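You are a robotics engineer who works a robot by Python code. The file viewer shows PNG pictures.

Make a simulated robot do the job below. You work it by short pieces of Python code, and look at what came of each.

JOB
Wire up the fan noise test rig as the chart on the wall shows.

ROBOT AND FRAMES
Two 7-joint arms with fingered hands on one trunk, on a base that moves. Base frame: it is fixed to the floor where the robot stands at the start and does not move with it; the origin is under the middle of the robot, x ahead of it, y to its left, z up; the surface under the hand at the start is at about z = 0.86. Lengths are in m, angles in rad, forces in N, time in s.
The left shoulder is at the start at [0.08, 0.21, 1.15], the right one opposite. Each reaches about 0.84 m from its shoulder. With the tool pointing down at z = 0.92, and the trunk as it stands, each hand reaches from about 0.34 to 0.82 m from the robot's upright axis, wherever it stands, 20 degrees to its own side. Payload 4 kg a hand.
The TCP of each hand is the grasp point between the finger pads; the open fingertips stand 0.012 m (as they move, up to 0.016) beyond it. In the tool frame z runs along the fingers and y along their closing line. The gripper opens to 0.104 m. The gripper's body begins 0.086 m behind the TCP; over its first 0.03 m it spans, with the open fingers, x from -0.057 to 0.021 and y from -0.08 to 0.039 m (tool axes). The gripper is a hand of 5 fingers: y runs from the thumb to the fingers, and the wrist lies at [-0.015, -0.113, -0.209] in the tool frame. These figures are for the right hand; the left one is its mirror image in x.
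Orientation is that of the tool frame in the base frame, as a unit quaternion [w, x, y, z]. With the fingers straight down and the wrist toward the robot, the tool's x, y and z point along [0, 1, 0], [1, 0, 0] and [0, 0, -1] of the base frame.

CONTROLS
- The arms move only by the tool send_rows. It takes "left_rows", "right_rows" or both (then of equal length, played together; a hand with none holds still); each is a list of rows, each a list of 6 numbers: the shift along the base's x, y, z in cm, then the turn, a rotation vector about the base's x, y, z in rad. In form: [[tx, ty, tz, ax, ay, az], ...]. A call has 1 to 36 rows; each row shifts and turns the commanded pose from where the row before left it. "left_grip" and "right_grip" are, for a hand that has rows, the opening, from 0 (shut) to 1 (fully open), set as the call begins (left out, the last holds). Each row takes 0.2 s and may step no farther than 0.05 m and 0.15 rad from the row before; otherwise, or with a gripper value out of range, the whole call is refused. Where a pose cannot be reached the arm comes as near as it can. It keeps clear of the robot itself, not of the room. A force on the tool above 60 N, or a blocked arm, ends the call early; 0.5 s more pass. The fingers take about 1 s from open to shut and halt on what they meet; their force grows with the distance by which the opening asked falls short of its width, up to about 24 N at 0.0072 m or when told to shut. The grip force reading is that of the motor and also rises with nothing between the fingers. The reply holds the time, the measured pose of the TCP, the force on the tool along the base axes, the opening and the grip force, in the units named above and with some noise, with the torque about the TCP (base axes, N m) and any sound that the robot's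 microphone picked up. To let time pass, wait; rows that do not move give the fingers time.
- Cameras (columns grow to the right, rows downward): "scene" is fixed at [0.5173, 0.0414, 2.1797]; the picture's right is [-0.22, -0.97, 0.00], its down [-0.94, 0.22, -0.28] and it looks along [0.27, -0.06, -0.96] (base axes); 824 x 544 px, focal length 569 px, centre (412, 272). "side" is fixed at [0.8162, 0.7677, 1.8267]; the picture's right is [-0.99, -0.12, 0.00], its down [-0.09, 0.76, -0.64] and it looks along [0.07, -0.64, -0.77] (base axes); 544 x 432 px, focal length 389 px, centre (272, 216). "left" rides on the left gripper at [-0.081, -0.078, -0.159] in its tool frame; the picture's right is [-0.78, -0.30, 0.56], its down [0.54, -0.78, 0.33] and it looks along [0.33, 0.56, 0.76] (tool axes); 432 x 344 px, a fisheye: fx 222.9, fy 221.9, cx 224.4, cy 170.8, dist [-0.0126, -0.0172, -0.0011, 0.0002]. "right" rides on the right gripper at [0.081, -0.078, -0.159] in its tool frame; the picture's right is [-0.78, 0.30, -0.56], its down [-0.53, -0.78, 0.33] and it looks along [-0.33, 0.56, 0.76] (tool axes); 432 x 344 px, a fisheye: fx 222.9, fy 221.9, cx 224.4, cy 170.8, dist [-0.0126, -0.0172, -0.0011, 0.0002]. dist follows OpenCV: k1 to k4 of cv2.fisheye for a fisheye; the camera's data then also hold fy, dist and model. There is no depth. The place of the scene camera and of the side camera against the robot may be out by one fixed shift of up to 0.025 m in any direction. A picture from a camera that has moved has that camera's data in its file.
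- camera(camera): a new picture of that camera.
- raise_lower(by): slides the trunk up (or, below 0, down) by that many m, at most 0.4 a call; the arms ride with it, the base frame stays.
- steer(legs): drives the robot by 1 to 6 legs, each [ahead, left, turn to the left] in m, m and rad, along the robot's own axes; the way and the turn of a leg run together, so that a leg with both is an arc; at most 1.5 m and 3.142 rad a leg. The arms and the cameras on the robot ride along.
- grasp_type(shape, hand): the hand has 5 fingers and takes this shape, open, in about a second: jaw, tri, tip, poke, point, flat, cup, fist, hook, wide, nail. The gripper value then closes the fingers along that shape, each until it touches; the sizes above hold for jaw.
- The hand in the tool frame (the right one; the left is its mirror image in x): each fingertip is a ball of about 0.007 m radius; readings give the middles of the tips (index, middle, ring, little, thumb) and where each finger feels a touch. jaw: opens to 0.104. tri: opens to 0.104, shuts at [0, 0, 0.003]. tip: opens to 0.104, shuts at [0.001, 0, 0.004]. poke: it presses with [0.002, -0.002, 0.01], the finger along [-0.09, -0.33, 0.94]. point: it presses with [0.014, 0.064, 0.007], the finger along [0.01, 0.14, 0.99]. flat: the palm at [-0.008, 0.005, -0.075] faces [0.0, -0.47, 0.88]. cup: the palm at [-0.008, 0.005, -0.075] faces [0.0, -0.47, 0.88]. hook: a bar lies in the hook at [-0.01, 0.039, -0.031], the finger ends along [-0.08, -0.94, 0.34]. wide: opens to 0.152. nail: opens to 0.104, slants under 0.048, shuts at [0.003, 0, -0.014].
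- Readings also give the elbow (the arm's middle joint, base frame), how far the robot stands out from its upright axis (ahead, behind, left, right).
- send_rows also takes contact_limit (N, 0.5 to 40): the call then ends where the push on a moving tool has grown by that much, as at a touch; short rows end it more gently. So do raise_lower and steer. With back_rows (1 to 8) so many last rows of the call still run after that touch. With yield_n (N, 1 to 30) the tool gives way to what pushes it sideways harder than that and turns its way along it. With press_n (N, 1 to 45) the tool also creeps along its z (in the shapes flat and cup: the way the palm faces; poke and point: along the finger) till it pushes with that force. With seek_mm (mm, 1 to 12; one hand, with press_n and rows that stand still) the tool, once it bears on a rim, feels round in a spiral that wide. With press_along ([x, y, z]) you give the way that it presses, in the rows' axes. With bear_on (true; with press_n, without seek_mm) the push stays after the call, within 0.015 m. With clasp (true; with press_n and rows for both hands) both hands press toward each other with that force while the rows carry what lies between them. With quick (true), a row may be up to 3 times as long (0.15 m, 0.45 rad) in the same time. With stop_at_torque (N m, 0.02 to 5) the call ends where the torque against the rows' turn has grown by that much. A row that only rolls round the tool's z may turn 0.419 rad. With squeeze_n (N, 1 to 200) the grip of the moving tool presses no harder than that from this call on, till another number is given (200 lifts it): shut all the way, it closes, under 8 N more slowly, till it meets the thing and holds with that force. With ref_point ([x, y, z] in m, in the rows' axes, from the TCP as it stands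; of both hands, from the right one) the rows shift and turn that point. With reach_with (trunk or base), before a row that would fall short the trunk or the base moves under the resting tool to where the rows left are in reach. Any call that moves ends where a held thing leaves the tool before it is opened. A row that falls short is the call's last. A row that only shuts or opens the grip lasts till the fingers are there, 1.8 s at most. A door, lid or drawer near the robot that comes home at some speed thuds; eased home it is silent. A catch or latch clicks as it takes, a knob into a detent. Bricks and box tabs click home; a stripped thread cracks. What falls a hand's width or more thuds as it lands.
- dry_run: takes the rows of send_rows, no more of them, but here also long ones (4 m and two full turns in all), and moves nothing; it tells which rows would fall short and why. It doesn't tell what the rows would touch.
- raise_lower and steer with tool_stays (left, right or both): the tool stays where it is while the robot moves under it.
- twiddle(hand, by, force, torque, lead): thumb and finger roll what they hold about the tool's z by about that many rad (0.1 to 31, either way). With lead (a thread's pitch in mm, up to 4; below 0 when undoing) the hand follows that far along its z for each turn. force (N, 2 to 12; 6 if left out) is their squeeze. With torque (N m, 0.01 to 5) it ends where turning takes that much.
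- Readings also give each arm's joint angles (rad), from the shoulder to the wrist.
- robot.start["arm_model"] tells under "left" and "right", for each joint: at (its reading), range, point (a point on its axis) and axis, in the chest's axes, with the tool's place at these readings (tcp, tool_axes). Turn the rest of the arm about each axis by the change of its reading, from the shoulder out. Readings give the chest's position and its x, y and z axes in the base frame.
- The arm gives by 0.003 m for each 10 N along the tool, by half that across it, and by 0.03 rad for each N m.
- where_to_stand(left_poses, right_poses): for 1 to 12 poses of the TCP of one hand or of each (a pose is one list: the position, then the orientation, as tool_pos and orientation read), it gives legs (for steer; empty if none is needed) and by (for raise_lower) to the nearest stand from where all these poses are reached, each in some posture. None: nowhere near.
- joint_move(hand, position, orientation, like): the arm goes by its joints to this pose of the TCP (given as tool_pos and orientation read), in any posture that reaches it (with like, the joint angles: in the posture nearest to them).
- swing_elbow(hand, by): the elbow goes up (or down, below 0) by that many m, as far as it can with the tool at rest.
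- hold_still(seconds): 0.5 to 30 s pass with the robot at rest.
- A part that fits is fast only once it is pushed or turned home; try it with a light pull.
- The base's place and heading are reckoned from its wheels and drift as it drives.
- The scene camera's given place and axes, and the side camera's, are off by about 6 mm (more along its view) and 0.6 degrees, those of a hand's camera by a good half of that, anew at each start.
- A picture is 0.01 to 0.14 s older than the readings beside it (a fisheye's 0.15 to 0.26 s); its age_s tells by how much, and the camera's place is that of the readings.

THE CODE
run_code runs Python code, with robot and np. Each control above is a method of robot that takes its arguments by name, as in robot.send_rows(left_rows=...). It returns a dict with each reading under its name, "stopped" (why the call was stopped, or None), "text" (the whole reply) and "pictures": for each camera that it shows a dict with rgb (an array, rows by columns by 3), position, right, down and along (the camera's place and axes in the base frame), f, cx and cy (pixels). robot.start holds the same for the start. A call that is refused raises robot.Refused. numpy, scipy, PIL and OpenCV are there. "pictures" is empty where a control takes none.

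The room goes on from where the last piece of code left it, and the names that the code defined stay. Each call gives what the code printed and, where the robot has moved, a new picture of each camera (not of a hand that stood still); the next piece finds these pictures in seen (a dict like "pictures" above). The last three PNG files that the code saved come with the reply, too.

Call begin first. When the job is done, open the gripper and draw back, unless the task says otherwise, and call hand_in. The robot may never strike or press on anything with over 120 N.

Request:
begin()

```text
The code runs in /workdir/runs/start0.
time_s: 0.0
left_tool_pos: [0.5863, 0.0564, 1.2217]
left_orientation: [0.001, 0.707, 0.707, 0.001]
left_contact_force: [0.2, 0.0, 1.0]
left_moment: [-0.02, -0.02, -0.02]
left_opening: 0.1036
left_grip_force: 0.1
left_shape: jaw
left_fingertips: [[-0.0059, 0.0575, 0.0032], [0.0106, 0.0589, 0.0039], [0.0286, 0.0603, -0.0001], [0.0428, 0.0565, -0.0193], [0.0003, -0.0589, 0.001]]
left_joint angles: [-0.534, 1.681, 0.321, 0.986, -0.648, -1.939, 0.003]
left_elbow: [0.3363, 0.0527, 1.1643]
right_tool_pos: [0.4883, -0.3553, 1.1621]
right_orientation: [0.001, 0.707, 0.707, 0.0]
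right_contact_force: [1.4, -0.9, 0.2]
right_moment: [-0.01, 0.02, 0.02]
right_opening: 0.1036
right_grip_force: 0.1
right_shape: jaw
right_fingertips: [[0.0061, 0.0579, 0.0035], [-0.011, 0.0592, 0.0047], [-0.028, 0.0583, 0.0001], [-0.0431, 0.0568, -0.0187], [0.0003, -0.0596, 0.0013]]
right_joint angles: [0.916, 1.473, -0.511, 1.517, 1.044, -1.99, 0.213]
right_elbow: [0.2525, -0.4526, 1.1016]
trunk travel left (down, up): [-0.525, 0.315]
robot x, y, heading: [-0.0021, -0.002, -0.002]
stands out: [0.662, 0.272, 0.308, 0.513]
chest position: [-0.0061, 0.0082, 1.1512]
chest axes: [[1.0, 0.0001, 0.0061], [0.0, 1.0, -0.0076], [-0.0061, 0.0076, 1.0]]
at 0 s; pictures: scene, right, left, side
```

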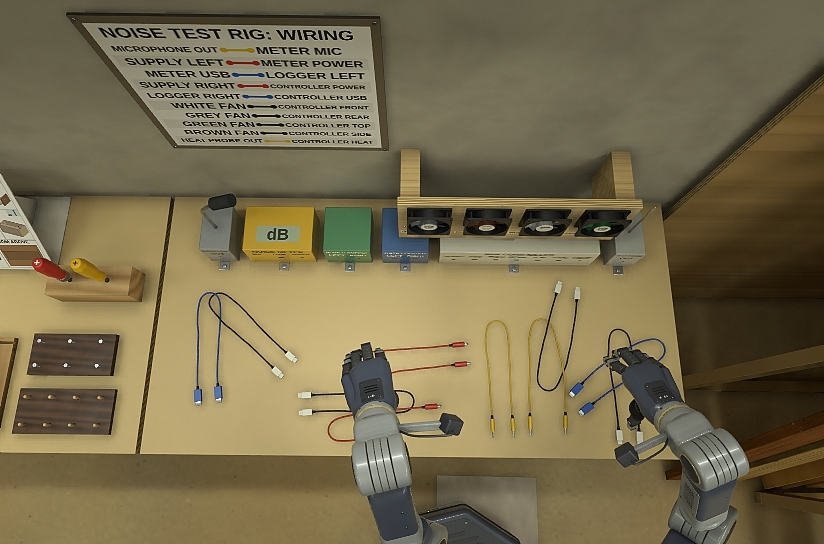

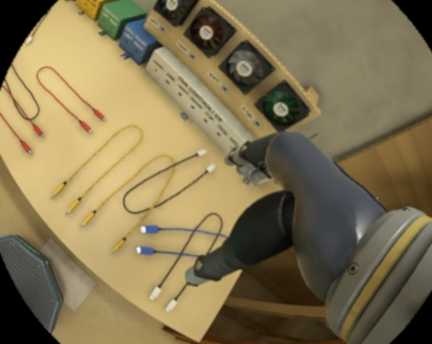

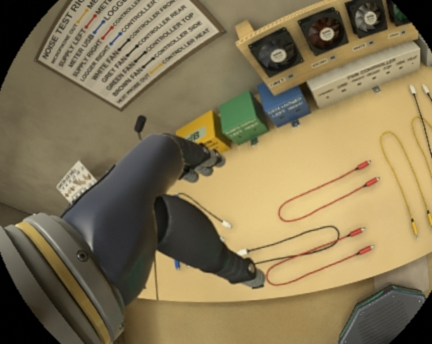

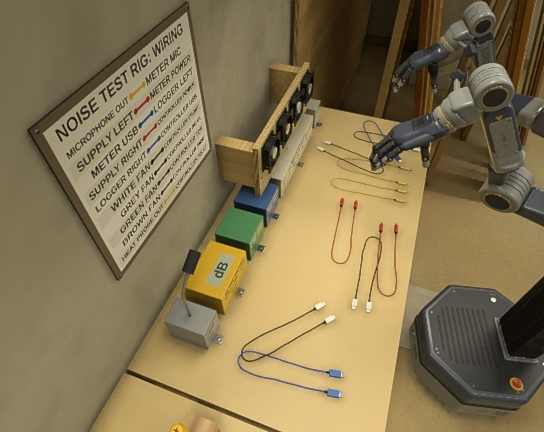

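```python
from PIL import Image
import cv2, os
print(os.getcwd())
S=robot.start
print(S.keys())
P=S['pictures']
for k,v in P.items():
    print(k,{a:(b if a!='rgb' else b.shape) for a,b in v.items()})
def crop(p,box,s,name):
    im=Image.fromarray(p['rgb'] if isinstance(p,dict) else p).crop(box)
    im=im.resize((int(im.width*s),int(im.height*s)),Image.LANCZOS); im.save(name)
crop(P['scene'],(60,0,400,160),4,'a.png')
crop(P['scene'],(180,140,680,290),3,'b.png')
crop(P['scene'],(180,270,690,470),3,'c.png')
print(S['arm_model'])
```

```text
/workdir/runs/start0
dict_keys(['stopped', 'text', 'time_s', 'left_tool_pos', 'left_orientation', 'left_contact_force', 'left_moment', 'left_opening', 'left_grip_force', 'left_shape', 'left_fingertips', 'left_joint angles', 'left_elbow', 'right_tool_pos', 'right_orientation', 'right_contact_force', 'right_moment', 'right_opening', 'right_grip_force', 'right_shape', 'right_fingertips', 'right_joint angles', 'right_elbow', 'trunk travel left (down, up)', 'robot x, y, heading', 'stands out', 'chest position', 'chest axes', 'pictures', 'arm_model'])
scene {'position': array([0.5173, 0.0414, 2.1797]), 'right': array([-0.2244, -0.9745,  0.    ]), 'down': array([-0.9354,  0.2154, -0.2805]), 'along': array([ 0.2733, -0.0629, -0.9599]), 'f': 568.8, 'cx': 412.0, 'cy': 272.0, 'age_s': 0.035, 'rgb': (544, 824, 3)}
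right {'position': array([ 0.4108, -0.272 ,  1.3208]), 'right': array([ 0.2938, -0.7755,  0.5589]), 'down': array([-0.7776, -0.534 , -0.3321]), 'along': array([ 0.5559, -0.337 , -0.7598]), 'f': 222.9, 'cx': 224.4, 'cy': 170.8, 'fy': 221.9, 'dist': array([-0.0126, -0.0172, -0.0011,  0.0002]), 'model': 'fisheye', 'age_s': 0.227, 'rgb': (344, 432, 3)}
left {'position': array([ 0.5082, -0.0254,  1.3801]), 'right': array([-0.2949, -0.7765, -0.5569]), 'down': array([-0.7773,  0.5339, -0.3328]), 'along': array([ 0.5557,  0.3347, -0.7611]), 'f': 222.9, 'cx': 224.4, 'cy': 170.8, 'fy': 221.9, 'dist': array([-0.0126, -0.0172, -0.0011,  0.0002]), 'model': 'fisheye', 'age_s': 0.181, 'rgb': (344, 432, 3)}
side {'position': array([0.8162, 0.7677, 1.8267]), 'right': array([-0.9933, -0.1158,  0.    ]), 'down': array([-0.0888,  0.7611, -0.6425]), 'along': array([ 0.0744, -0.6382, -0.7663]), 'f': 388.8, 'cx': 272.0, 'cy': 216.0, 'age_s': 0.042, 'rgb': (432, 544, 3)}
{'left': {'at': [-0.53494, 1.68005, 0.32184, 0.98629, -0.64769, -1.93924, 0.00314], 'range': [[-1.8675, 1.8675], [-1.15192, 2.16421], [-2.56563, 2.56563], [0.03491, 2.56563], [-2.86234, 2.86234], [-2.00713, 2.00713], [-3.00197, 3.00197]], 'point': [[0.0874, 0.2007, 0.0699], [0.087, 0.2013, -0.0001], [0.164, 0.1556, 0.0089], [0.3421, 0.0426, 0.011], [0.3803, 0.0532, 0.1007], [0.4899, 0.0501, 0.2727], [0.5315, 0.0509, 0.2164]], 'axis': [[0.0061, -0.0076, 1.0], [-0.5098, -0.8603, -0.0035], [-0.8558, 0.5075, -0.1], [-0.5114, -0.8009, 0.3115], [-0.5373, 0.0151, -0.8432], [-0.0032, -0.9999, -0.0159], [-0.5932, -0.0109, 0.8049]], 'slides': [False, False, False, False, False, False, False], 'tcp': [0.6012, 0.038, 0.0621], 'tool_axes': [[0.0006, 0.9999, 0.014], [0.9999, -0.0004, -0.0107], [-0.0107, 0.014, -0.9998]]}, 'right': {'at': [0.91665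, 1.47358, -0.51208, 1.51617, 1.04388, -1.98968, 0.2131], 'range': [[-1.8675, 1.8675], [-1.15192, 2.16421], [-2.56563, 2.56563], [0.03491, 2.56563], [-2.86234, 2.86234], [-2.00713, 2.00713], [-3.00197, 3.00197]], 'point': [[0.0874, -0.2193, 0.0667], [0.0869, -0.2187, -0.0033], [0.1414, -0.2897, -0.0129], [0.2595, -0.4599, -0.0526], [0.2938, -0.4266, 0.033], [0.3913, -0.3896, 0.2083], [0.4328, -0.3889, 0.152]], 'axis': [[-0.0061, 0.0076, -1.0], [-0.7935, -0.6085, 0.0002], [0.605, -0.789, -0.1067], [-0.6599, -0.5719, 0.4873], [0.4779, 0.181, 0.8596], [0.1693, -0.9792, 0.1121], [0.5931, 0.0104, -0.8051]], 'slides': [False, False, False, False, False, False, False], 'tcp': [0.5025, -0.3719, -0.0019], 'tool_axes': [[0.0009, 0.9999, 0.0136], [0.9999, -0.0008, -0.0109], [-0.0109, 0.0136, -0.9998]]}}
at 0 s; pictures: a.png, b.png, c.png
```

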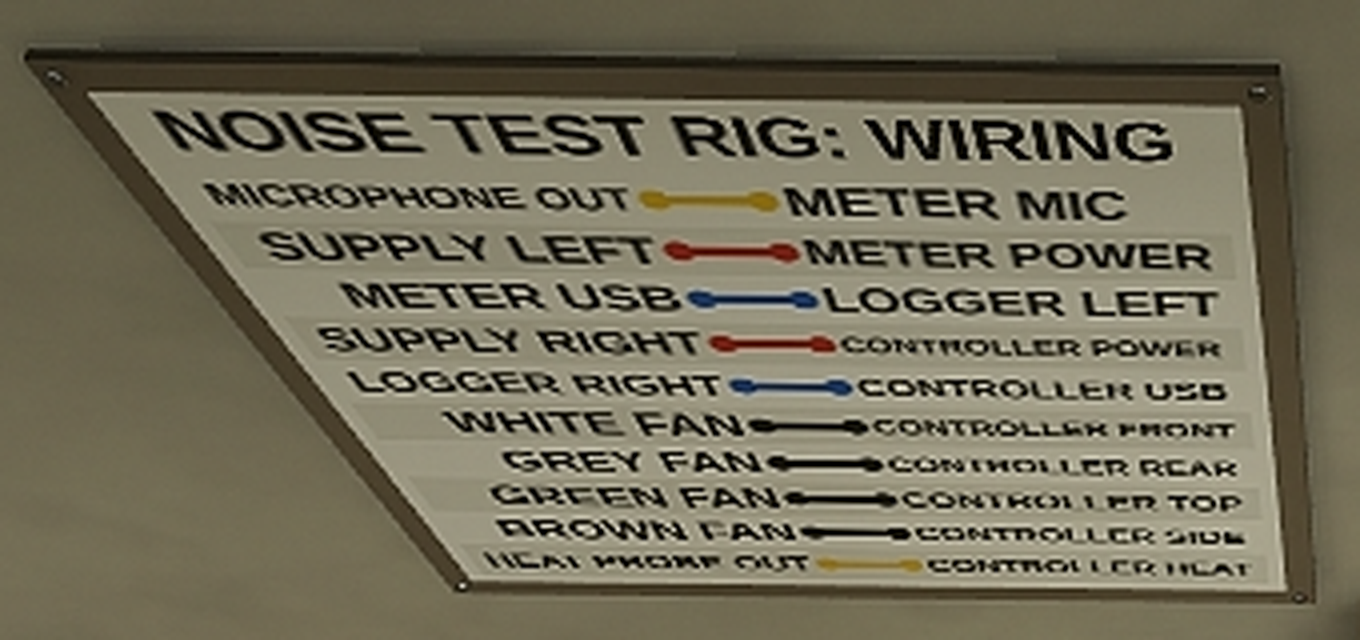

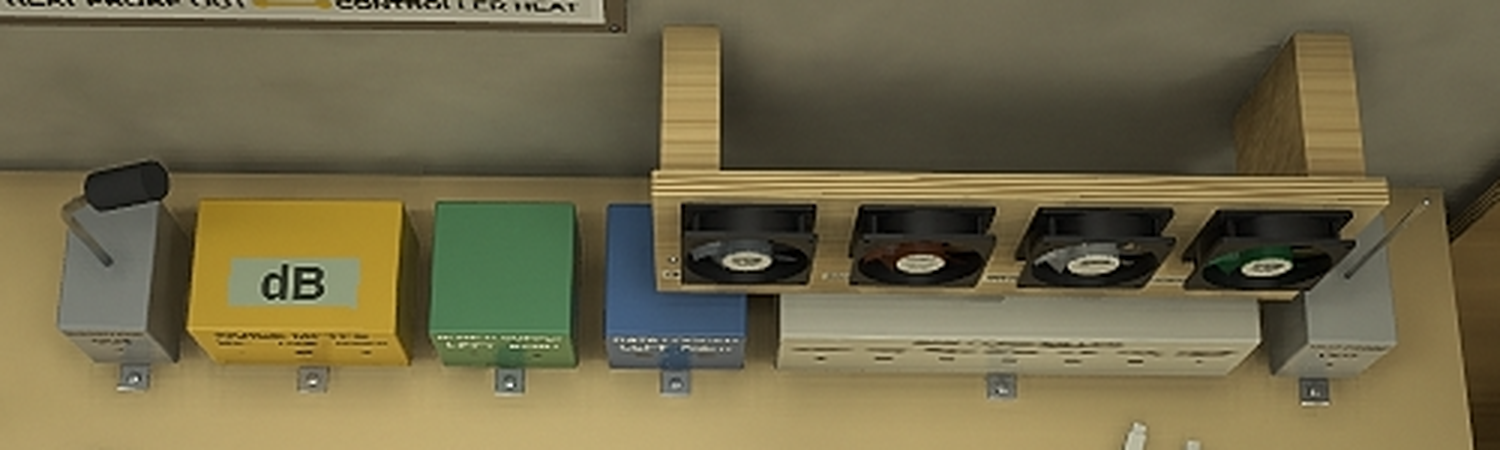

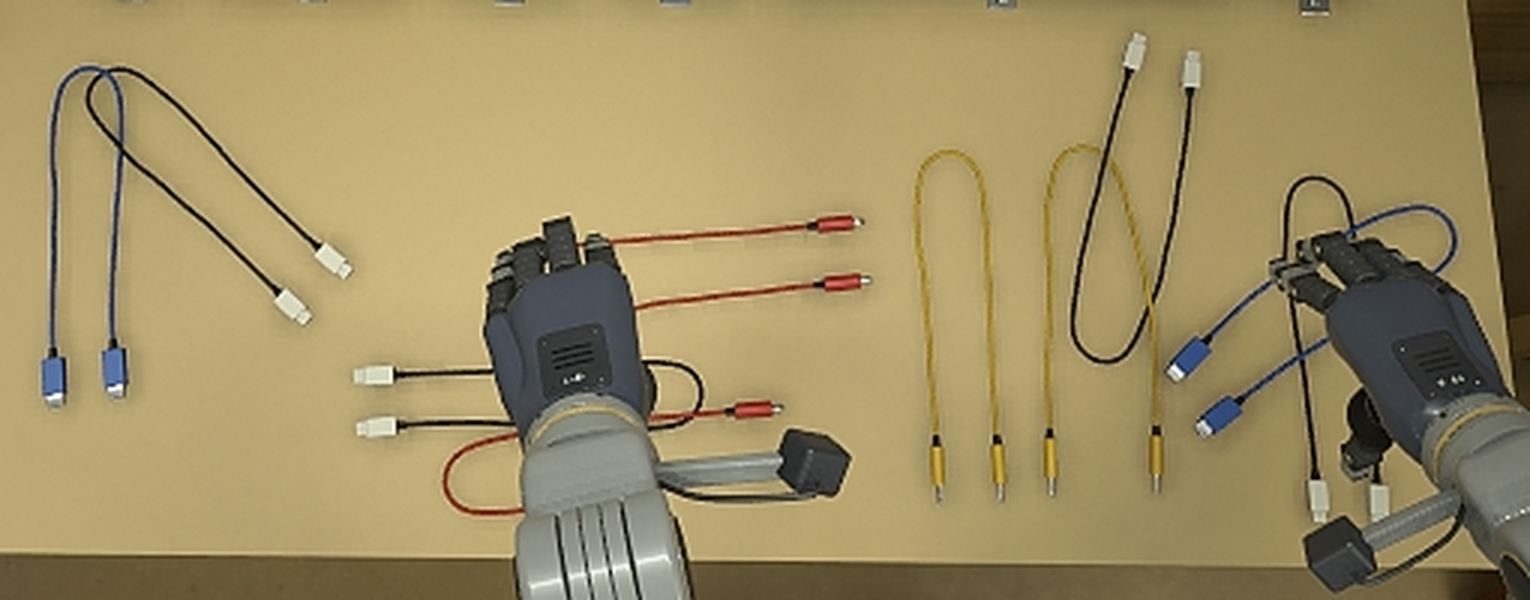

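```python
lib = r'''
import numpy as np, cv2, time
from PIL import Image, ImageDraw
from scipy.spatial.transform import Rotation as Ro
np.set_printoptions(precision=4,suppress=True,linewidth=160)
A=np.array
def unit(v):
    v=A(v,float); return v/np.linalg.norm(v)
def q2R(q): return Ro.from_quat([q[1],q[2],q[3],q[0]]).as_matrix()
def R2q(R):
    q=Ro.from_matrix(R).as_quat(); return [float(q[3]),float(q[0]),float(q[1]),float(q[2])]
def rv(v): return Ro.from_rotvec(A(v,float)).as_matrix()
def Rx(d): return rv([np.radians(d),0,0])
def Ry(d): return rv([0,np.radians(d),0])
def Rz(d): return rv([0,0,np.radians(d)])
def camR(c): 
    M=np.stack([c['right'],c['down'],c['along']],1).astype(float)
    u,s,vt=np.linalg.svd(M); return u@vt
def proj_cam(c,Q):
    Q=np.atleast_2d(Q)
    if c.get('model')=='fisheye':
        r=np.hypot(Q[:,0],Q[:,1])+1e-12; th=np.arctan2(r,Q[:,2]); k=c['dist']
        td=th*(1+k[0]*th**2+k[1]*th**4+k[2]*th**6+k[3]*th**8)
        return np.stack([c['f']*td*Q[:,0]/r+c['cx'],c['fy']*td*Q[:,1]/r+c['cy']],1)
    return np.stack([c['f']*Q[:,0]/Q[:,2]+c['cx'],c['f']*Q[:,1]/Q[:,2]+c['cy']],1)
def proj(c,X):
    X=A(X,float); o=proj_cam(c,(np.atleast_2d(X)-c['position'])@camR(c))
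    return o[0] if X.ndim==1 else o
def ray_cam(c,uv):
    u,v=uv
    if c.get('model')=='fisheye':
        x=(u-c['cx'])/c['f']; y=(v-c['cy'])/c['fy']; td=np.hypot(x,y)+1e-12; th=td; k=c['dist']
        for i in range(20): th=td/(1+k[0]*th**2+k[1]*th**4+k[2]*th**6+k[3]*th**8)
        return A([np.sin(th)*x/td,np.sin(th)*y/td,np.cos(th)])
    return unit([(u-c['cx'])/c['f'],(v-c['cy'])/c['f'],1])
def ray(c,uv): return camR(c)@ray_cam(c,uv)
def hit(c,uv,val,ax=2):
    d=ray(c,uv); return c['position']+d*(val-c['position'][ax])/d[ax]
def tri(obs):
    M=np.zeros((3,3)); b=np.zeros(3)
    for c,uv in obs:
        d=ray(c,uv); N=np.eye(3)-np.outer(d,d); M+=N; b+=N@c['position']
    X=np.linalg.solve(M,b)
    return X,[np.round(proj(c,X)-A(uv),1).tolist() for c,uv in obs]
def crop(p,box,s,name):
    im=Image.fromarray(p['rgb'] if isinstance(p,dict) else p).crop(box)
    im=im.resize((int(im.width*s),int(im.height*s)),Image.BICUBIC); im.save(name)
def sample(c,X):
    sh=X.shape[:2]; uv=proj(c,X.reshape(-1,3)).astype(np.float32)
    return cv2.remap(c['rgb'],uv[:,0].reshape(sh),uv[:,1].reshape(sh),cv2.INTER_CUBIC)
def _ticks(im,lo_u,hi_u,lo_v,hi_v,res,step):
    im=Image.fromarray(im); d=ImageDraw.Draw(im)
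    for t in np.arange(np.ceil(lo_u/step)*step,hi_u,step):
        u=(hi_u-t)/res; d.line([u,0,u,8],fill=(255,0,255)); d.text((u-14,9),'%.3f'%t,fill=(255,0,255))
    for t in np.arange(np.ceil(lo_v/step)*step,hi_v,step):
        v=(hi_v-t)/res; d.line([0,v,8,v],fill=(255,0,255)); d.text((10,v-5),'%.3f'%t,fill=(255,0,255))
    return im
def top(c,xr,yr,z,res=0.0005,name=None,step=0.02):
    # pixel (u,v): y=yr[1]-u*res, x=xr[1]-v*res
    ys=yr[1]-np.arange(int((yr[1]-yr[0])/res))*res; xs=xr[1]-np.arange(int((xr[1]-xr[0])/res))*res
    Y,X=np.meshgrid(ys,xs); im=sample(c,np.stack([X,Y,np.full_like(X,z)],2))
    if name: _ticks(im,yr[0],yr[1],xr[0],xr[1],res,step).save(name)
    return im
def front(c,x,yr,zr,res=0.0005,name=None,step=0.02):
    # pixel (u,v): y=yr[1]-u*res, z=zr[1]-v*res
    ys=yr[1]-np.arange(int((yr[1]-yr[0])/res))*res; zs=zr[1]-np.arange(int((zr[1]-zr[0])/res))*res
    Y,Z=np.meshgrid(ys,zs); im=sample(c,np.stack([np.full_like(Y,x),Y,Z],2))
    if name: _ticks(im,yr[0],yr[1],zr[0],zr[1],res,step).save(name)
    return im
'''
open('lib.py','w').write(lib); exec(lib)
sc=P['scene']; sd=P['side']
# table height from plugs seen in both
for n,a,b in [('blue1',(198,398),(334,393)),('blue2',(218,395),(336,373)),('w1',(291,356),(320,306)),('w2',(277,372),(330,319)),('w3',(305,395),(355,303)),('br_mic',(224.5,266.5),(219,339)),('br_meter',(284,266.5),(241,292)),('br_sup',(350,267),(261,247)),('br_log',(405,268),(274,221)),('br_ctl',(514,268),(300,165)),('br_heat',(618,270),(319,123))]:
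    print(n,tri([(sc,a),(sd,b)]))
top(sc,(0.3,1.1),(-0.7,0.7),0.86,0.001,'a.png',0.1)
crop(sd,(140,40,440,420),3.5,'b.png')
crop(P['left'],(150,0,432,180),4,'c.png')
```

```text
blue1 (array([0.7069, 0.4894, 0.8794]), [[-0.3, 1.0], [-0.9, -0.5]])
blue2 (array([0.703 , 0.4443, 0.8812]), [[-0.2, 1.0], [-0.9, -0.5]])
w1 (array([0.7499, 0.2721, 0.8787]), [[-0.4, 2.3], [-1.8, -0.9]])
w2 (array([0.7219, 0.3081, 0.8817]), [[-0.3, 1.9], [-1.5, -0.8]])
w3 (array([0.657 , 0.2552, 0.8831]), [[-0.4, 2.0], [-1.6, -0.8]])
br_mic (array([0.9987, 0.3915, 0.8748]), [[-0.1, 1.8], [-1.5, -0.8]])
br_meter (array([0.9664, 0.2529, 0.8741]), [[-0.1, 2.0], [-1.6, -0.8]])
br_sup (array([0.9304, 0.0986, 0.8763]), [[-0.1, 1.4], [-1.0, -0.5]])
br_log (array([ 0.9065, -0.0305,  0.8464]), [[-0.1, 1.7], [-1.2, -0.6]])
br_ctl (array([ 0.841 , -0.2848,  0.8674]), [[-0.1, 1.9], [-1.1, -0.6]])
br_heat (array([ 0.7802, -0.5225,  0.8802]), [[-0.0, 0.8], [-0.4, -0.2]])
at 0 s; pictures: a.png, b.png, c.png
```

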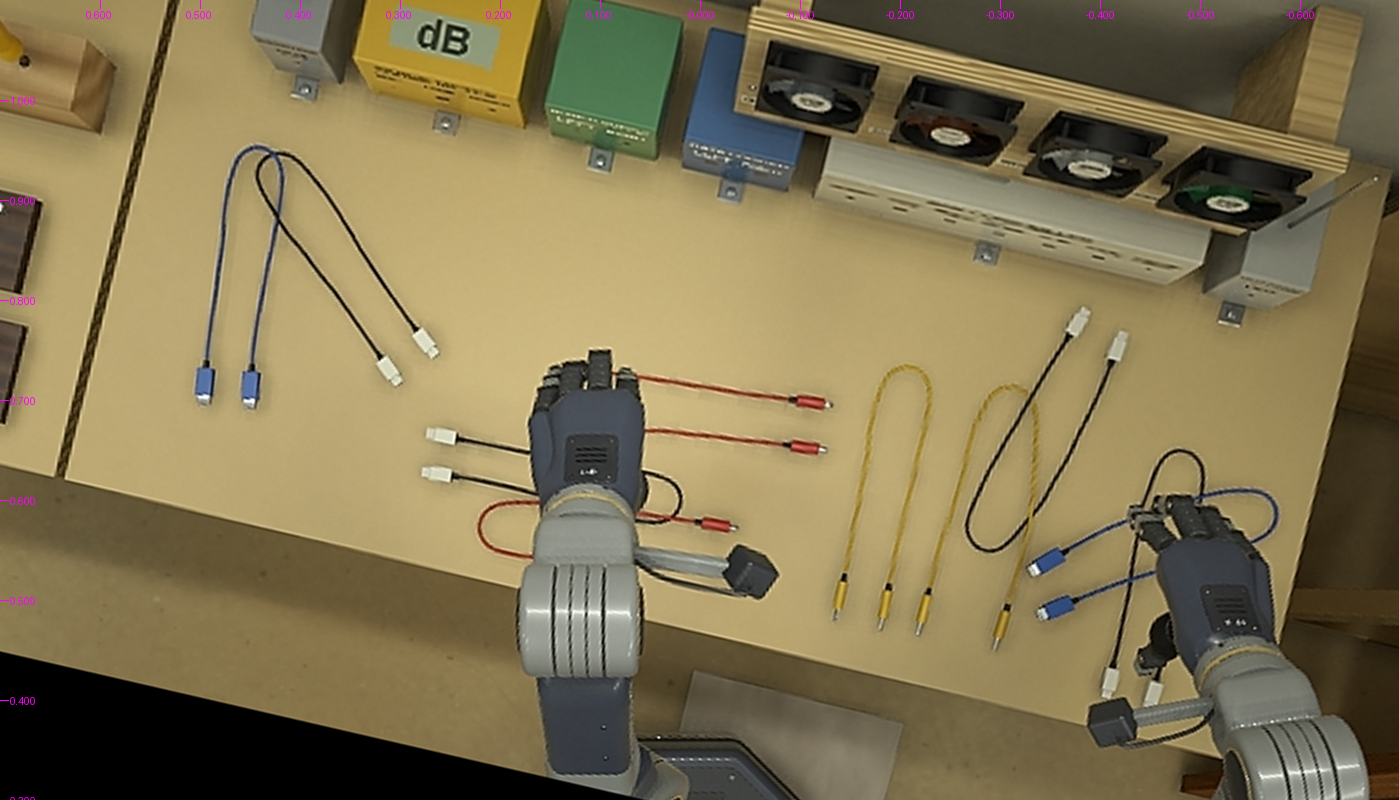

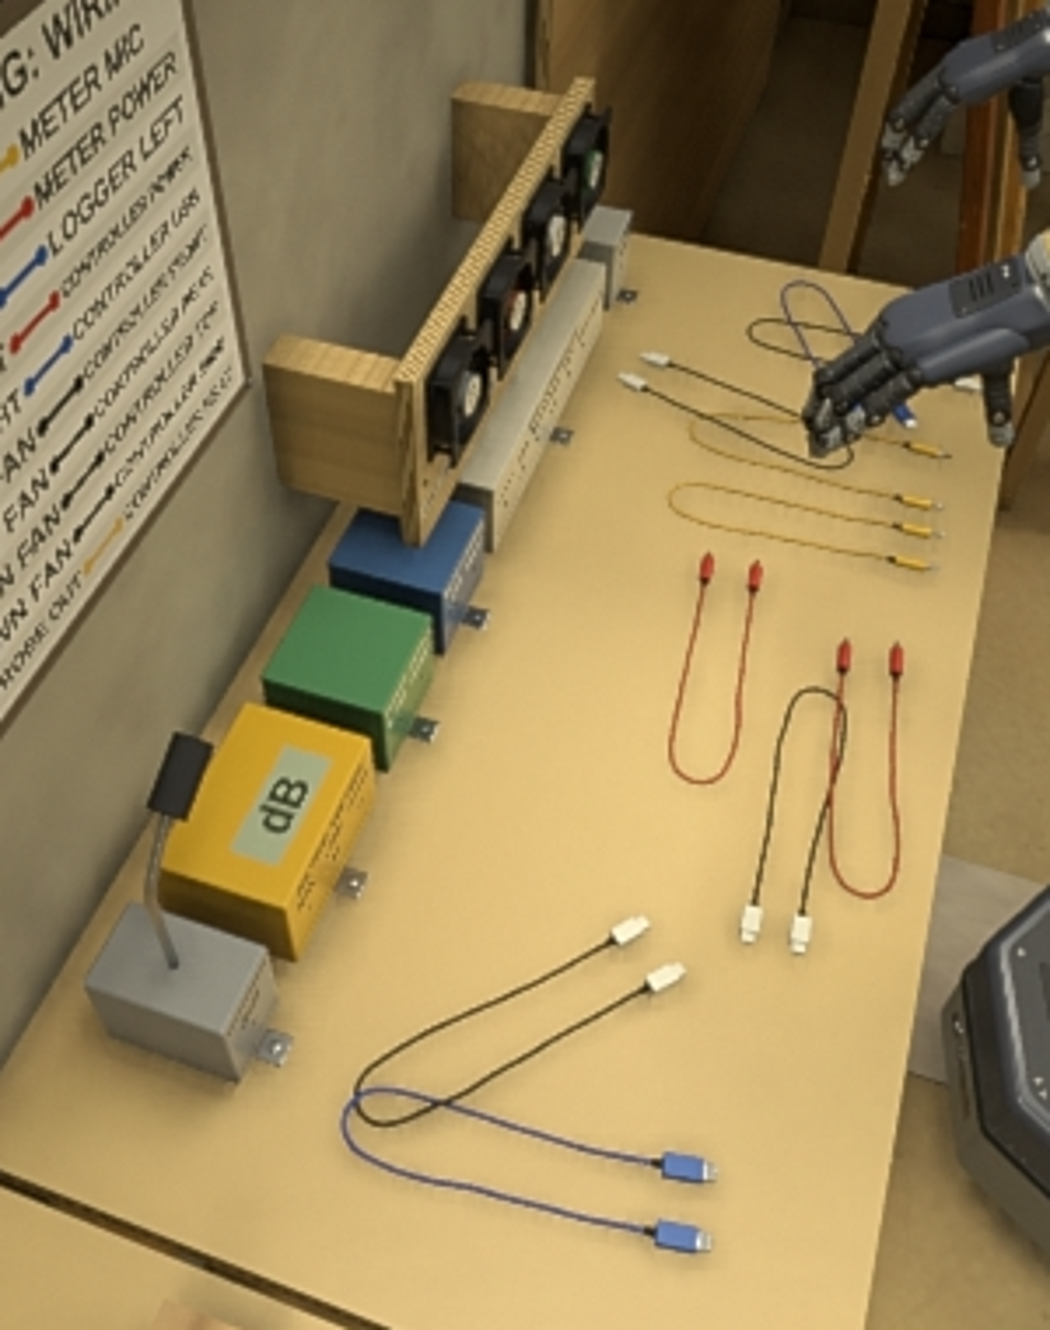

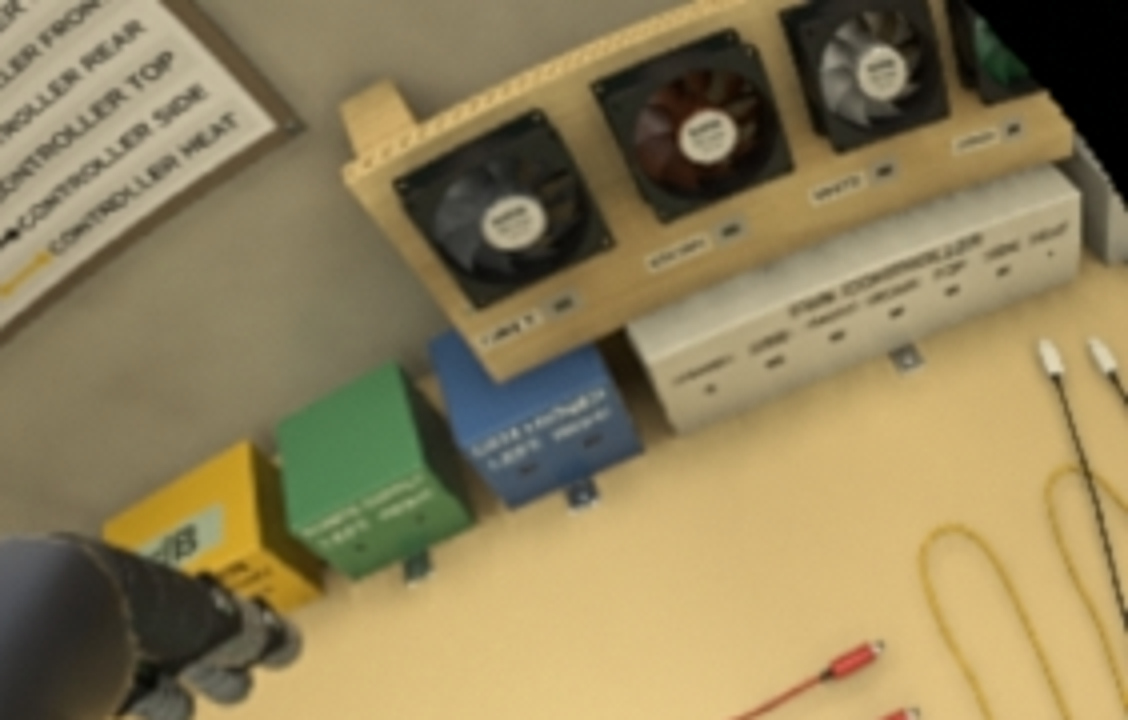

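```python
lib2 = r'''
class G: pass
try: g
except NameError:
    g=G(); g.th=np.radians(-13.2); g.t=np.zeros(3); g.st=dict(robot.start); g.cmd={}
# base = Rz(th) @ bench + t
def RB(): return rv([0,0,g.th])
def b2w(p): return RB().T@(A(p,float)-g.t)
def w2b(p): return RB()@A(p,float)+g.t
def wcam(c):
    d=dict(c); d['position']=b2w(c['position'])
    for k in ('right','down','along'): d[k]=RB().T@A(c[k])
    return d
def upd(r):
    for k,v in r.items():
        if k!='pictures': g.st[k]=v
    return r
def pose(h):
    return b2w(g.st[h+'_tool_pos']), RB().T@q2R(g.st[h+'_orientation'])
def force(h): return RB().T@A(g.st[h+'_contact_force'])
def moment(h): return RB().T@A(g.st[h+'_moment'])
def show(h):
    p,R=pose(h)
    print(h,'t=%.1f'%g.st['time_s'],'p',p,'F',force(h).round(1),'M',moment(h).round(2),'open',g.st[h+'_opening'],'gf',g.st[h+'_grip_force'],'stop:',g.st.get('stopped'))
def mkrows(p0,R0,p1,R1,step=0.035,astep=0.12,n=None):
    d=A(p1)-A(p0); w=Ro.from_matrix(R1@R0.T).as_rotvec()
    if n is None: n=max(1,int(np.ceil(max(np.linalg.norm(d)/step,np.linalg.norm(w)/astep))))
    row=list(map(float,RB()@d*100/n))+list(map(float,RB()@w/n))
    return [row]*n
def snap(h):
    r=robot.camera(camera=h); return wcam(r['pictures'][h])
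def dry(h,p,R):
    p0,R0=pose(h); rows=mkrows(p0,R0,p,R,0.1,0.3)
    return robot.dry_run(**{h+'_rows':rows})['text']
RDOWN=A([[0,1,0],[1,0,0],[0,0,-1.]])
'''
open('lib2.py','w').write(lib2); exec(lib2)
for sh in ['tri','tip','nail']:
    r=upd(robot.grasp_type(shape=sh,hand='right')); print(sh,r['right_fingertips'],r['right_opening'])
print(r['text'])
r=robot.camera(camera='scene'); print(r.keys())
SC0=wcam(P['scene'])
top(SC0,(0.4,1.1),(-0.6,0.8),0.865,0.001,'a.png',0.1)
```

```text
tri [[0.0084, 0.0575, 0.0026], [-0.0089, 0.0585, 0.0041], [-0.0249, -0.0081, -0.0502], [-0.0365, -0.0092, -0.0549], [0.0003, -0.0596, 0.0013]] 0.1021
tip [[-0.0007, 0.0584, 0.0017], [-0.0089, -0.004, -0.0422], [-0.0256, -0.0072, -0.0553], [-0.0359, -0.0086, -0.062], [0.0003, -0.0596, 0.0013]] 0.0973
nail [[-0.0007, 0.0584, 0.0017], [-0.0092, -0.005, -0.0468], [-0.0256, -0.0072, -0.0553], [-0.0359, -0.0086, -0.062], [-0.0001, -0.06, 0.0021]] 0.0972
time_s: 2.8
left_tool_pos: [0.586, 0.0563, 1.2216]
left_orientation: [0.002, 0.707, 0.707, 0.001]
left_contact_force: [-0.2, 0.6, -0.2]
left_moment: [0.0, 0.0, 0.01]
left_opening: 0.1036
left_grip_force: 0.1
left_shape: jaw
left_fingertips: [[-0.0059, 0.0575, 0.0032], [0.0106, 0.0589, 0.0039], [0.0286, 0.0603, -0.0001], [0.0428, 0.0565, -0.0193], [0.0003, -0.0589, 0.001]]
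left_joint angles: [-0.536, 1.679, 0.321, 0.99, -0.648, -1.939, 0.003]
left_elbow: [0.3348, 0.0504, 1.1654]
right_tool_pos: [0.4885, -0.3554, 1.1618]
right_orientation: [0.002, 0.708, 0.706, -0.001]
right_contact_force: [0.0, -0.7, -0.9]
right_moment: [0.03, -0.01, 0.02]
right_opening: 0.0972
right_grip_force: 0.1
right_shape: nail
right_fingertips: [[-0.0007, 0.0584, 0.0017], [-0.0092, -0.005, -0.0468], [-0.0256, -0.0072, -0.0553], [-0.0359, -0.0086, -0.062], [-0.0001, -0.06, 0.0021]]
right_joint angles: [0.916, 1.473, -0.513, 1.518, 1.042, -1.988, 0.213]
right_elbow: [0.2536, -0.4509, 1.1045]
trunk travel left (down, up): [-0.525, 0.315]
robot x, y, heading: [-0.0021, -0.002, -0.002]
stands out: [0.662, 0.272, 0.308, 0.513]
chest position: [-0.0061, 0.0082, 1.1512]
chest axes: [[1.0, 0.0001, 0.0061], [0.0, 1.0, -0.0076], [-0.0061, 0.0076, 1.0]]
dict_keys(['stopped', 'text', 'taken', 'pictures'])
at 3 s; pictures: scene, right, side, a.png
```

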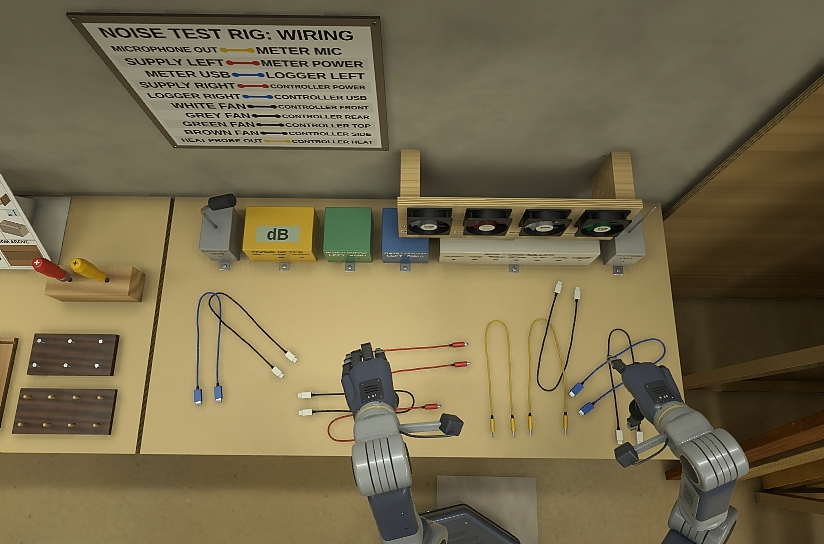

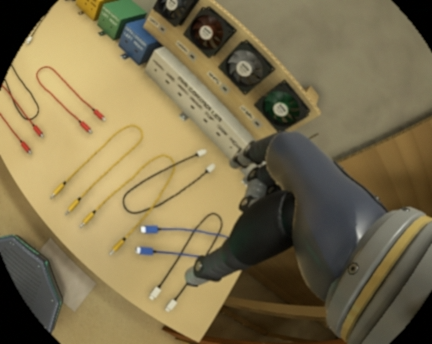

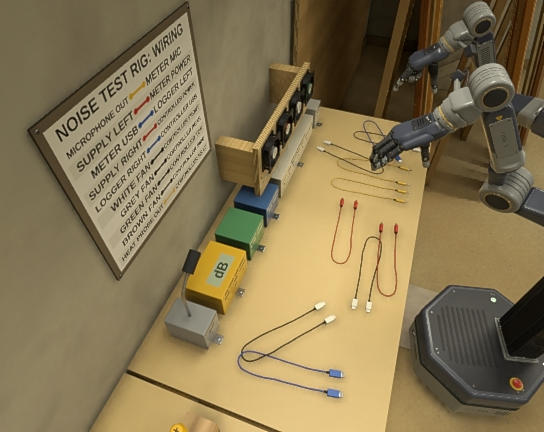

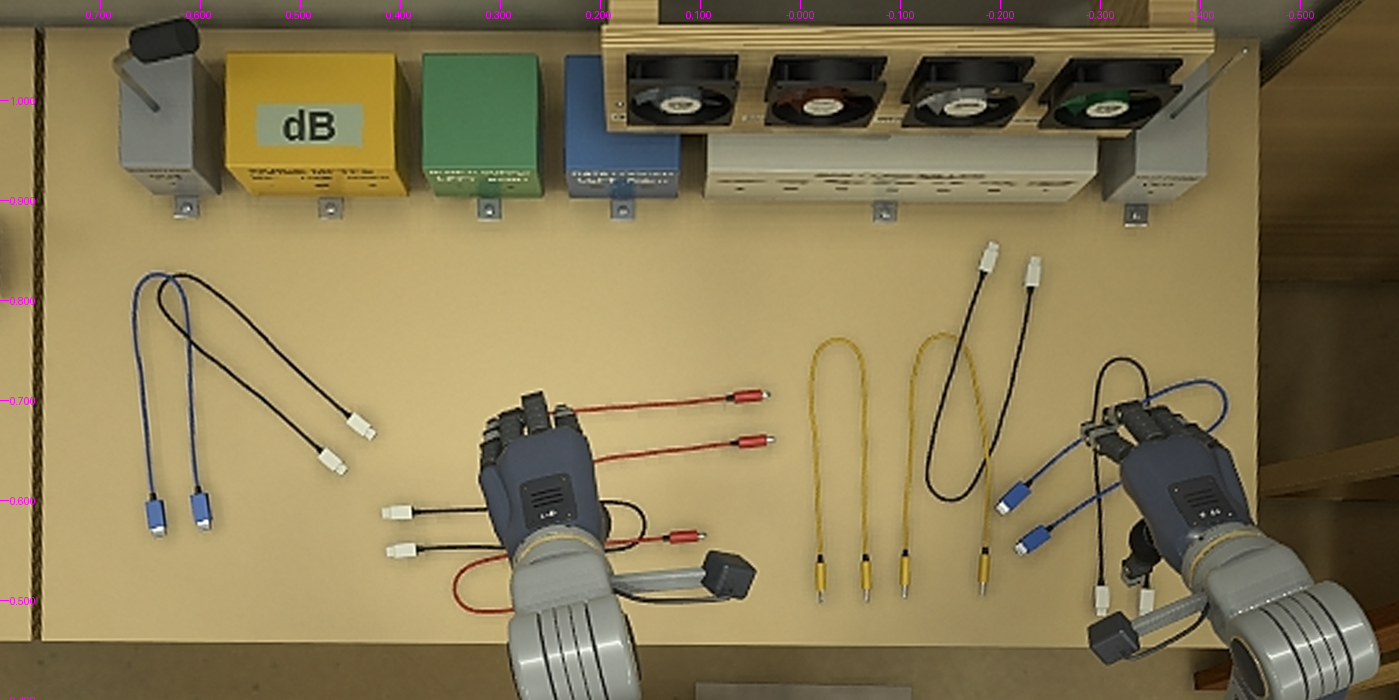

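```python
lib3 = r'''
from scipy.optimize import least_squares
AM={h:{k:A(v) for k,v in robot.start['arm_model'][h].items()} for h in ('left','right')}
def _rot(a,t):
    a=a/np.linalg.norm(a); K=A([[0,-a[2],a[1]],[a[2],0,-a[0]],[-a[1],a[0],0]]); return np.eye(3)+np.sin(t)*K+(1-np.cos(t))*K@K
def fk(h,q,full=False):
    m=AM[h]; R=np.eye(3); t=np.zeros(3); pts=[]; axs=[]
    for i in range(7):
        pts.append(R@m['point'][i]+t); axs.append(R@m['axis'][i])
        Ri=_rot(m['axis'][i],q[i]-m['at'][i]); t=t+R@(m['point'][i]-Ri@m['point'][i]); R=R@Ri
    p=R@m['tcp']+t; Rt=R@m['tool_axes'].T
    return (p,Rt,A(pts),A(axs)) if full else (p,Rt)
def ik1(h,p,R,q0,it=60):
    lo,hi=AM[h]['range'].T; q=np.clip(A(q0,float),lo+.02,hi-.02); mid=(lo+hi)/2
    for k in range(it):
        pp,RR,pts,axs=fk(h,q,True)
        e=np.r_[p-pp,0.3*Ro.from_matrix(R@RR.T).as_rotvec()]
        J=np.vstack([np.cross(axs,pp-pts).T,0.3*axs.T])
        Ji=J.T@np.linalg.inv(J@J.T+1e-4*np.eye(6))
        gr=np.exp(-(q-lo)/0.2)-np.exp(-(hi-q)/0.2)
        dq=Ji@e+(np.eye(7)-Ji@J)@gr*(0.3 if k<it-8 else 0)
        dq*=min(1,0.4/(np.abs(dq).max()+1e-9)); q=np.clip(q+dq,lo+.01,hi-.01)
    return q,np.linalg.norm(e),min((q-lo).min(),(hi-q).min())
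def chest():
    return b2w(g.st['chest position']), RB().T@A(g.st['chest axes']).T
def ik(h,p,R,ch=None,n=4,q0=None):
    cp,cR=ch if ch else chest(); pl=cR.T@(A(p)-cp); Rl=cR.T@R
    lo,hi=AM[h]['range'].T; rng=np.random.default_rng(0); best=None
    for i in range(n):
        s=(q0 if q0 is not None else AM[h]['at']) if i==0 else lo+(hi-lo)*rng.uniform(.15,.85,7)
        q,e,m=ik1(h,pl,Rl,s,40)
        sc=m if e<0.003 else -e
        if best is None or sc>best[0]: best=(sc,q)
    return best
def gR(h,yaw,a):
    # plug points along bench direction yaw (deg); tool z tilted a deg toward the plug tip; index/camera side behind
    a=np.radians(a); z=A([np.sin(a),0,-np.cos(a)]); y=A([0,1. if h=='right' else -1.,0]); x=np.cross(y,z)
    return Rz(yaw)@np.stack([x,y,z],1)
'''
open('lib3.py','w').write(lib3); exec(lib3)
cp,cR=chest(); print(cp,cR)
for h in ('left','right'):
    p,R=fk(h,g.st[h+'_joint angles']); print(cp+cR@p,pose(h)[0])
for cz in (1.15,1.3):
  for dx in (0.5,0.6,0.7,0.8):
    print('cz',cz,'dx',dx,[round(ik('right',A([dx,dy,0.89]),gR('right',0,45),ch=(A([0,0,cz]),np.eye(3)),n=3)[0],2) for dy in (-0.5,-0.35,-0.2,-0.05,0.1,0.25)])
for a in (0,45):
  for dx,dy in ((0.45,-0.2),(0.6,-0.2),(0.5,0.1)):
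    print('a',a,dx,dy,[(yaw,round(ik('right',A([dx,dy,0.87]),gR('right',yaw,a),ch=(A([0,0,1.2]),np.eye(3)),n=4)[0],2)) for yaw in range(-180,180,30)])
```

```text
[-0.0078  0.0066  1.1512] [[ 0.9736 -0.2284 -0.0077]
 [ 0.2284  0.9736  0.006 ]
 [ 0.0061 -0.0076  1.    ]]
[0.5681 0.1811 1.217 ] [0.5577 0.1886 1.2216]
[ 0.5667 -0.2403  1.1551] [ 0.5567 -0.2345  1.1618]
cz 1.15 dx 0.5 [np.float64(0.42), np.float64(0.49), np.float64(0.63), np.float64(0.59), np.float64(0.83), np.float64(0.97)]
cz 1.15 dx 0.6 [np.float64(0.55), np.float64(0.68), np.float64(0.89), np.float64(0.98), np.float64(1.09), np.float64(0.84)]
cz 1.15 dx 0.7 [np.float64(-0.13), np.float64(0.71), np.float64(1.0), np.float64(1.07), np.float64(0.83), np.float64(-0.04)]
cz 1.15 dx 0.8 [np.float64(-0.26), np.float64(-0.04), np.float64(0.19), np.float64(0.27), np.float64(-0.02), np.float64(-0.33)]
cz 1.3 dx 0.5 [np.float64(0.48), np.float64(0.55), np.float64(0.62), np.float64(0.68), np.float64(1.12), np.float64(0.93)]
cz 1.3 dx 0.6 [np.float64(0.01), np.float64(0.58), np.float64(0.92), np.float64(1.16), np.float64(1.04), np.float64(0.44)]
cz 1.3 dx 0.7 [np.float64(-0.19), np.float64(0.22), np.float64(0.71), np.float64(0.75), np.float64(0.43), np.float64(-0.15)]
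cz 1.3 dx 0.8 [np.float64(-0.39), np.float64(-0.23), np.float64(-0.04), np.float64(-0.05), np.float64(-0.28), np.float64(-0.45)]
a 0 0.45 -0.2 [(-180, np.float64(0.2)), (-150, np.float64(0.07)), (-120, np.float64(0.24)), (-90, np.float64(0.51)), (-60, np.float64(0.55)), (-30, np.float64(0.62)), (0, np.float64(0.49)), (30, np.float64(0.51)), (60, np.float64(0.49)), (90, np.float64(0.22)), (120, np.float64(0.14)), (150, np.float64(0.13))]
a 0 0.6 -0.2 [(-180, np.float64(0.21)), (-150, np.float64(0.36)), (-120, np.float64(0.48)), (-90, np.float64(0.73)), (-60, np.float64(0.81)), (-30, np.float64(0.79)), (0, np.float64(0.53)), (30, np.float64(0.01)), (60, np.float64(-0.2)), (90, np.float64(-0.2)), (120, np.float64(-0.17)), (150, np.float64(0.09))]
a 0 0.5 0.1 [(-180, np.float64(-0.01)), (-150, np.float64(0.21)), (-120, np.float64(0.35)), (-90, np.float64(0.48)), (-60, np.float64(0.75)), (-30, np.float64(0.89)), (0, np.float64(0.79)), (30, np.float64(0.56)), (60, np.float64(0.01)), (90, np.float64(-0.27)), (120, np.float64(-0.26)), (150, np.float64(-0.22))]
a 45 0.45 -0.2 [(-180, np.float64(0.23)), (-150, np.float64(0.54)), (-120, np.float64(0.41)), (-90, np.float64(0.41)), (-60, np.float64(0.49)), (-30, np.float64(0.42)), (0, np.float64(0.49)), (30, np.float64(0.42)), (60, np.float64(0.49)), (90, np.float64(0.07)), (120, np.float64(-0.0)), (150, np.float64(-0.0))]
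a 45 0.6 -0.2 [(-180, np.float64(-0.3)), (-150, np.float64(-0.2)), (-120, np.float64(0.54)), (-90, np.float64(0.81)), (-60, np.float64(0.79)), (-30, np.float64(0.91)), (0, np.float64(0.93)), (30, np.float64(0.59)), (60, np.float64(0.23)), (90, np.float64(-0.32)), (120, np.float64(-0.45)), (150, np.float64(-0.38))]
a 45 0.5 0.1 [(-180, np.float64(-0.34)), (-150, np.float64(-0.26)), (-120, np.float64(-0.19)), (-90, np.float64(0.47)), (-60, np.float64(0.36)), (-30, np.float64(0.71)), (0, np.float64(0.94)), (30, np.float64(1.09)), (60, np.float64(0.67)), (90, np.float64(0.11)), (120, np.float64(-0.31)), (150, np.float64(-0.42))]
at 3 s; pictures: none, as the robot has not moved
```

```python
lib4 = r'''
def send(h,rows,grip=None,**kw):
    a={h+'_rows':rows}
    if grip is not None: a[h+'_grip']=float(grip)
    r=upd(robot.send_rows(**a,**kw)); return r
def goto(h,p,R=None,grip=None,step=0.035,astep=0.12,quiet=False,**kw):
    p0,R0=pose(h); R=R0 if R is None else R
    rows=mkrows(p0,R0,p,R,step,astep)
    while rows:
        r=send(h,rows[:36],grip,**kw); rows=rows[36:]
        if r['stopped']: break
    p1,R1=pose(h); e=np.linalg.norm(p1-A(p)); ea=np.degrees(Ro.from_matrix(R1@R.T).magnitude())
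    if not quiet or r['stopped'] or e>0.003 or ea>1.5: show(h); print('   err %.1f mm %.1f deg'%(e*1e3,ea))
    return r
def rel(h,d,w=(0,0,0),n=1,grip=None,still=0,**kw):
    row=list(map(float,RB()@A(d,float)*100/n))+list(map(float,RB()@A(w,float)/n))
    return send(h,[row]*n+[[0.]*6]*still,grip,**kw)
def snap(h,wait=0.3):
    if wait and h in('left','right'): time.sleep(wait)
    r=robot.camera(camera=h); return wcam(r['pictures'][h])
'''
open('lib4.py','w').write(lib4); exec(lib4)
upd(robot.grasp_type(shape='tip',hand='right')); upd(robot.grasp_type(shape='tip',hand='left'))
print(dry('right',[0.72,-0.12,1.0],gR('right',0,45)))
print(dry('left',[0.68,0.40,1.0],gR('left',0,45)))
```

```text
every row is in reach
right fingertips at the last pose, as now bent (base frame): [[0.689, -0.225, 0.996], [0.648, -0.279, 1.038], [0.653, -0.283, 1.055], [0.655, -0.285, 1.067], [0.662, -0.34, 0.997]]
every row is in reach
left fingertips at the last pose, as now bent (base frame): [[0.744, 0.176, 0.996], [0.73, 0.243, 1.037], [0.739, 0.243, 1.051], [0.742, 0.245, 1.066], [0.77, 0.291, 0.996]]
at 7 s; pictures: scene, left, side
```

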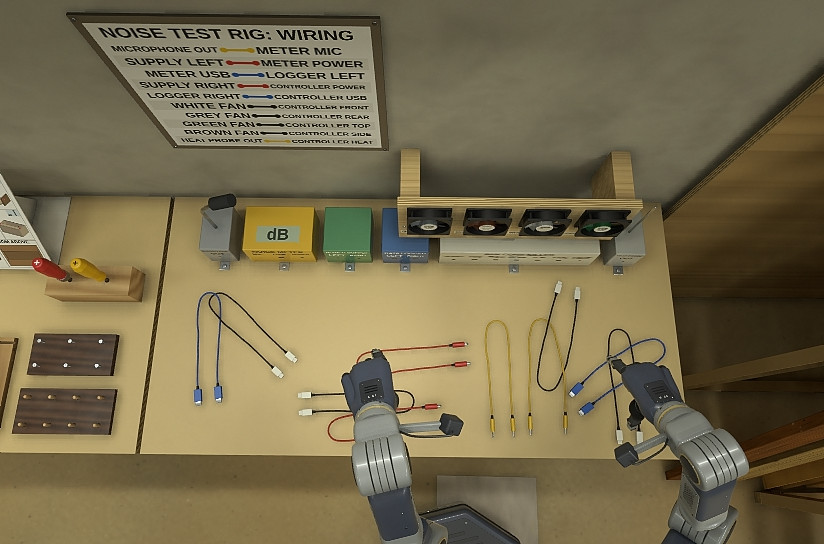

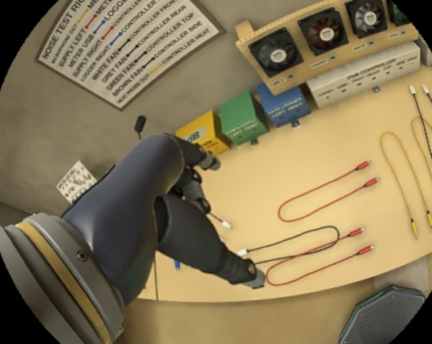

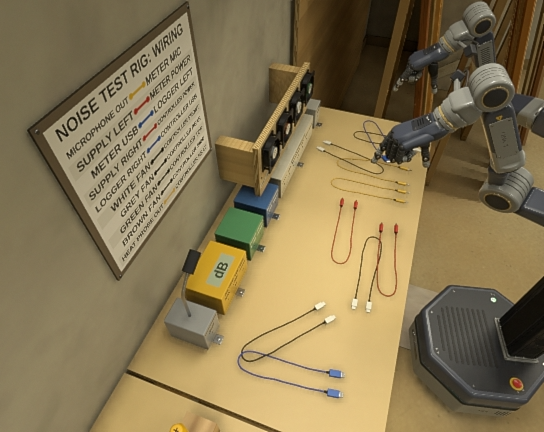

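```python
goto('left',[0.68,0.42,1.0],gR('left',0,45),grip=0.35)
goto('right',[0.72,-0.10,1.0],gR('right',0,45),grip=0.35)
V={}
V['L1']=snap('left'); V['R1']=snap('right')
front(V['L1'],0.90,(0.1,0.7),(0.84,1.0),0.0004,'a.png')
front(V['R1'],0.90,(-0.42,0.2),(0.84,1.15),0.0004,'b.png')
print(g.st['right_joint angles'],g.st['left_joint angles'],b2w(g.st['right_elbow']),b2w(g.st['left_elbow']))
```

```text
left t=12.8 p [0.6797 0.4175 1.    ] F [-0.2 -0.4 -0.3] M [-0.    0.01 -0.03] open 0.0339 gf 0.1 stop: None
   err 2.5 mm 0.7 deg
right t=16.8 p [ 0.7228 -0.1007  0.9963] F [-0.1  0.3 -0.2] M [-0.04  0.02  0.  ] open 0.0363 gf 0.0 stop: None
   err 4.7 mm 0.3 deg
[0.75, 1.14, -0.85, 1.22, 1.26, -1.121, -1.473] [0.284, 1.573, 0.527, 0.024, 0.417, -1.393, -2.452] [ 0.3502 -0.3304  1.0094] [0.2984 0.3629 1.1342]
at 17 s; pictures: scene, right, left, side, a.png, b.png
```

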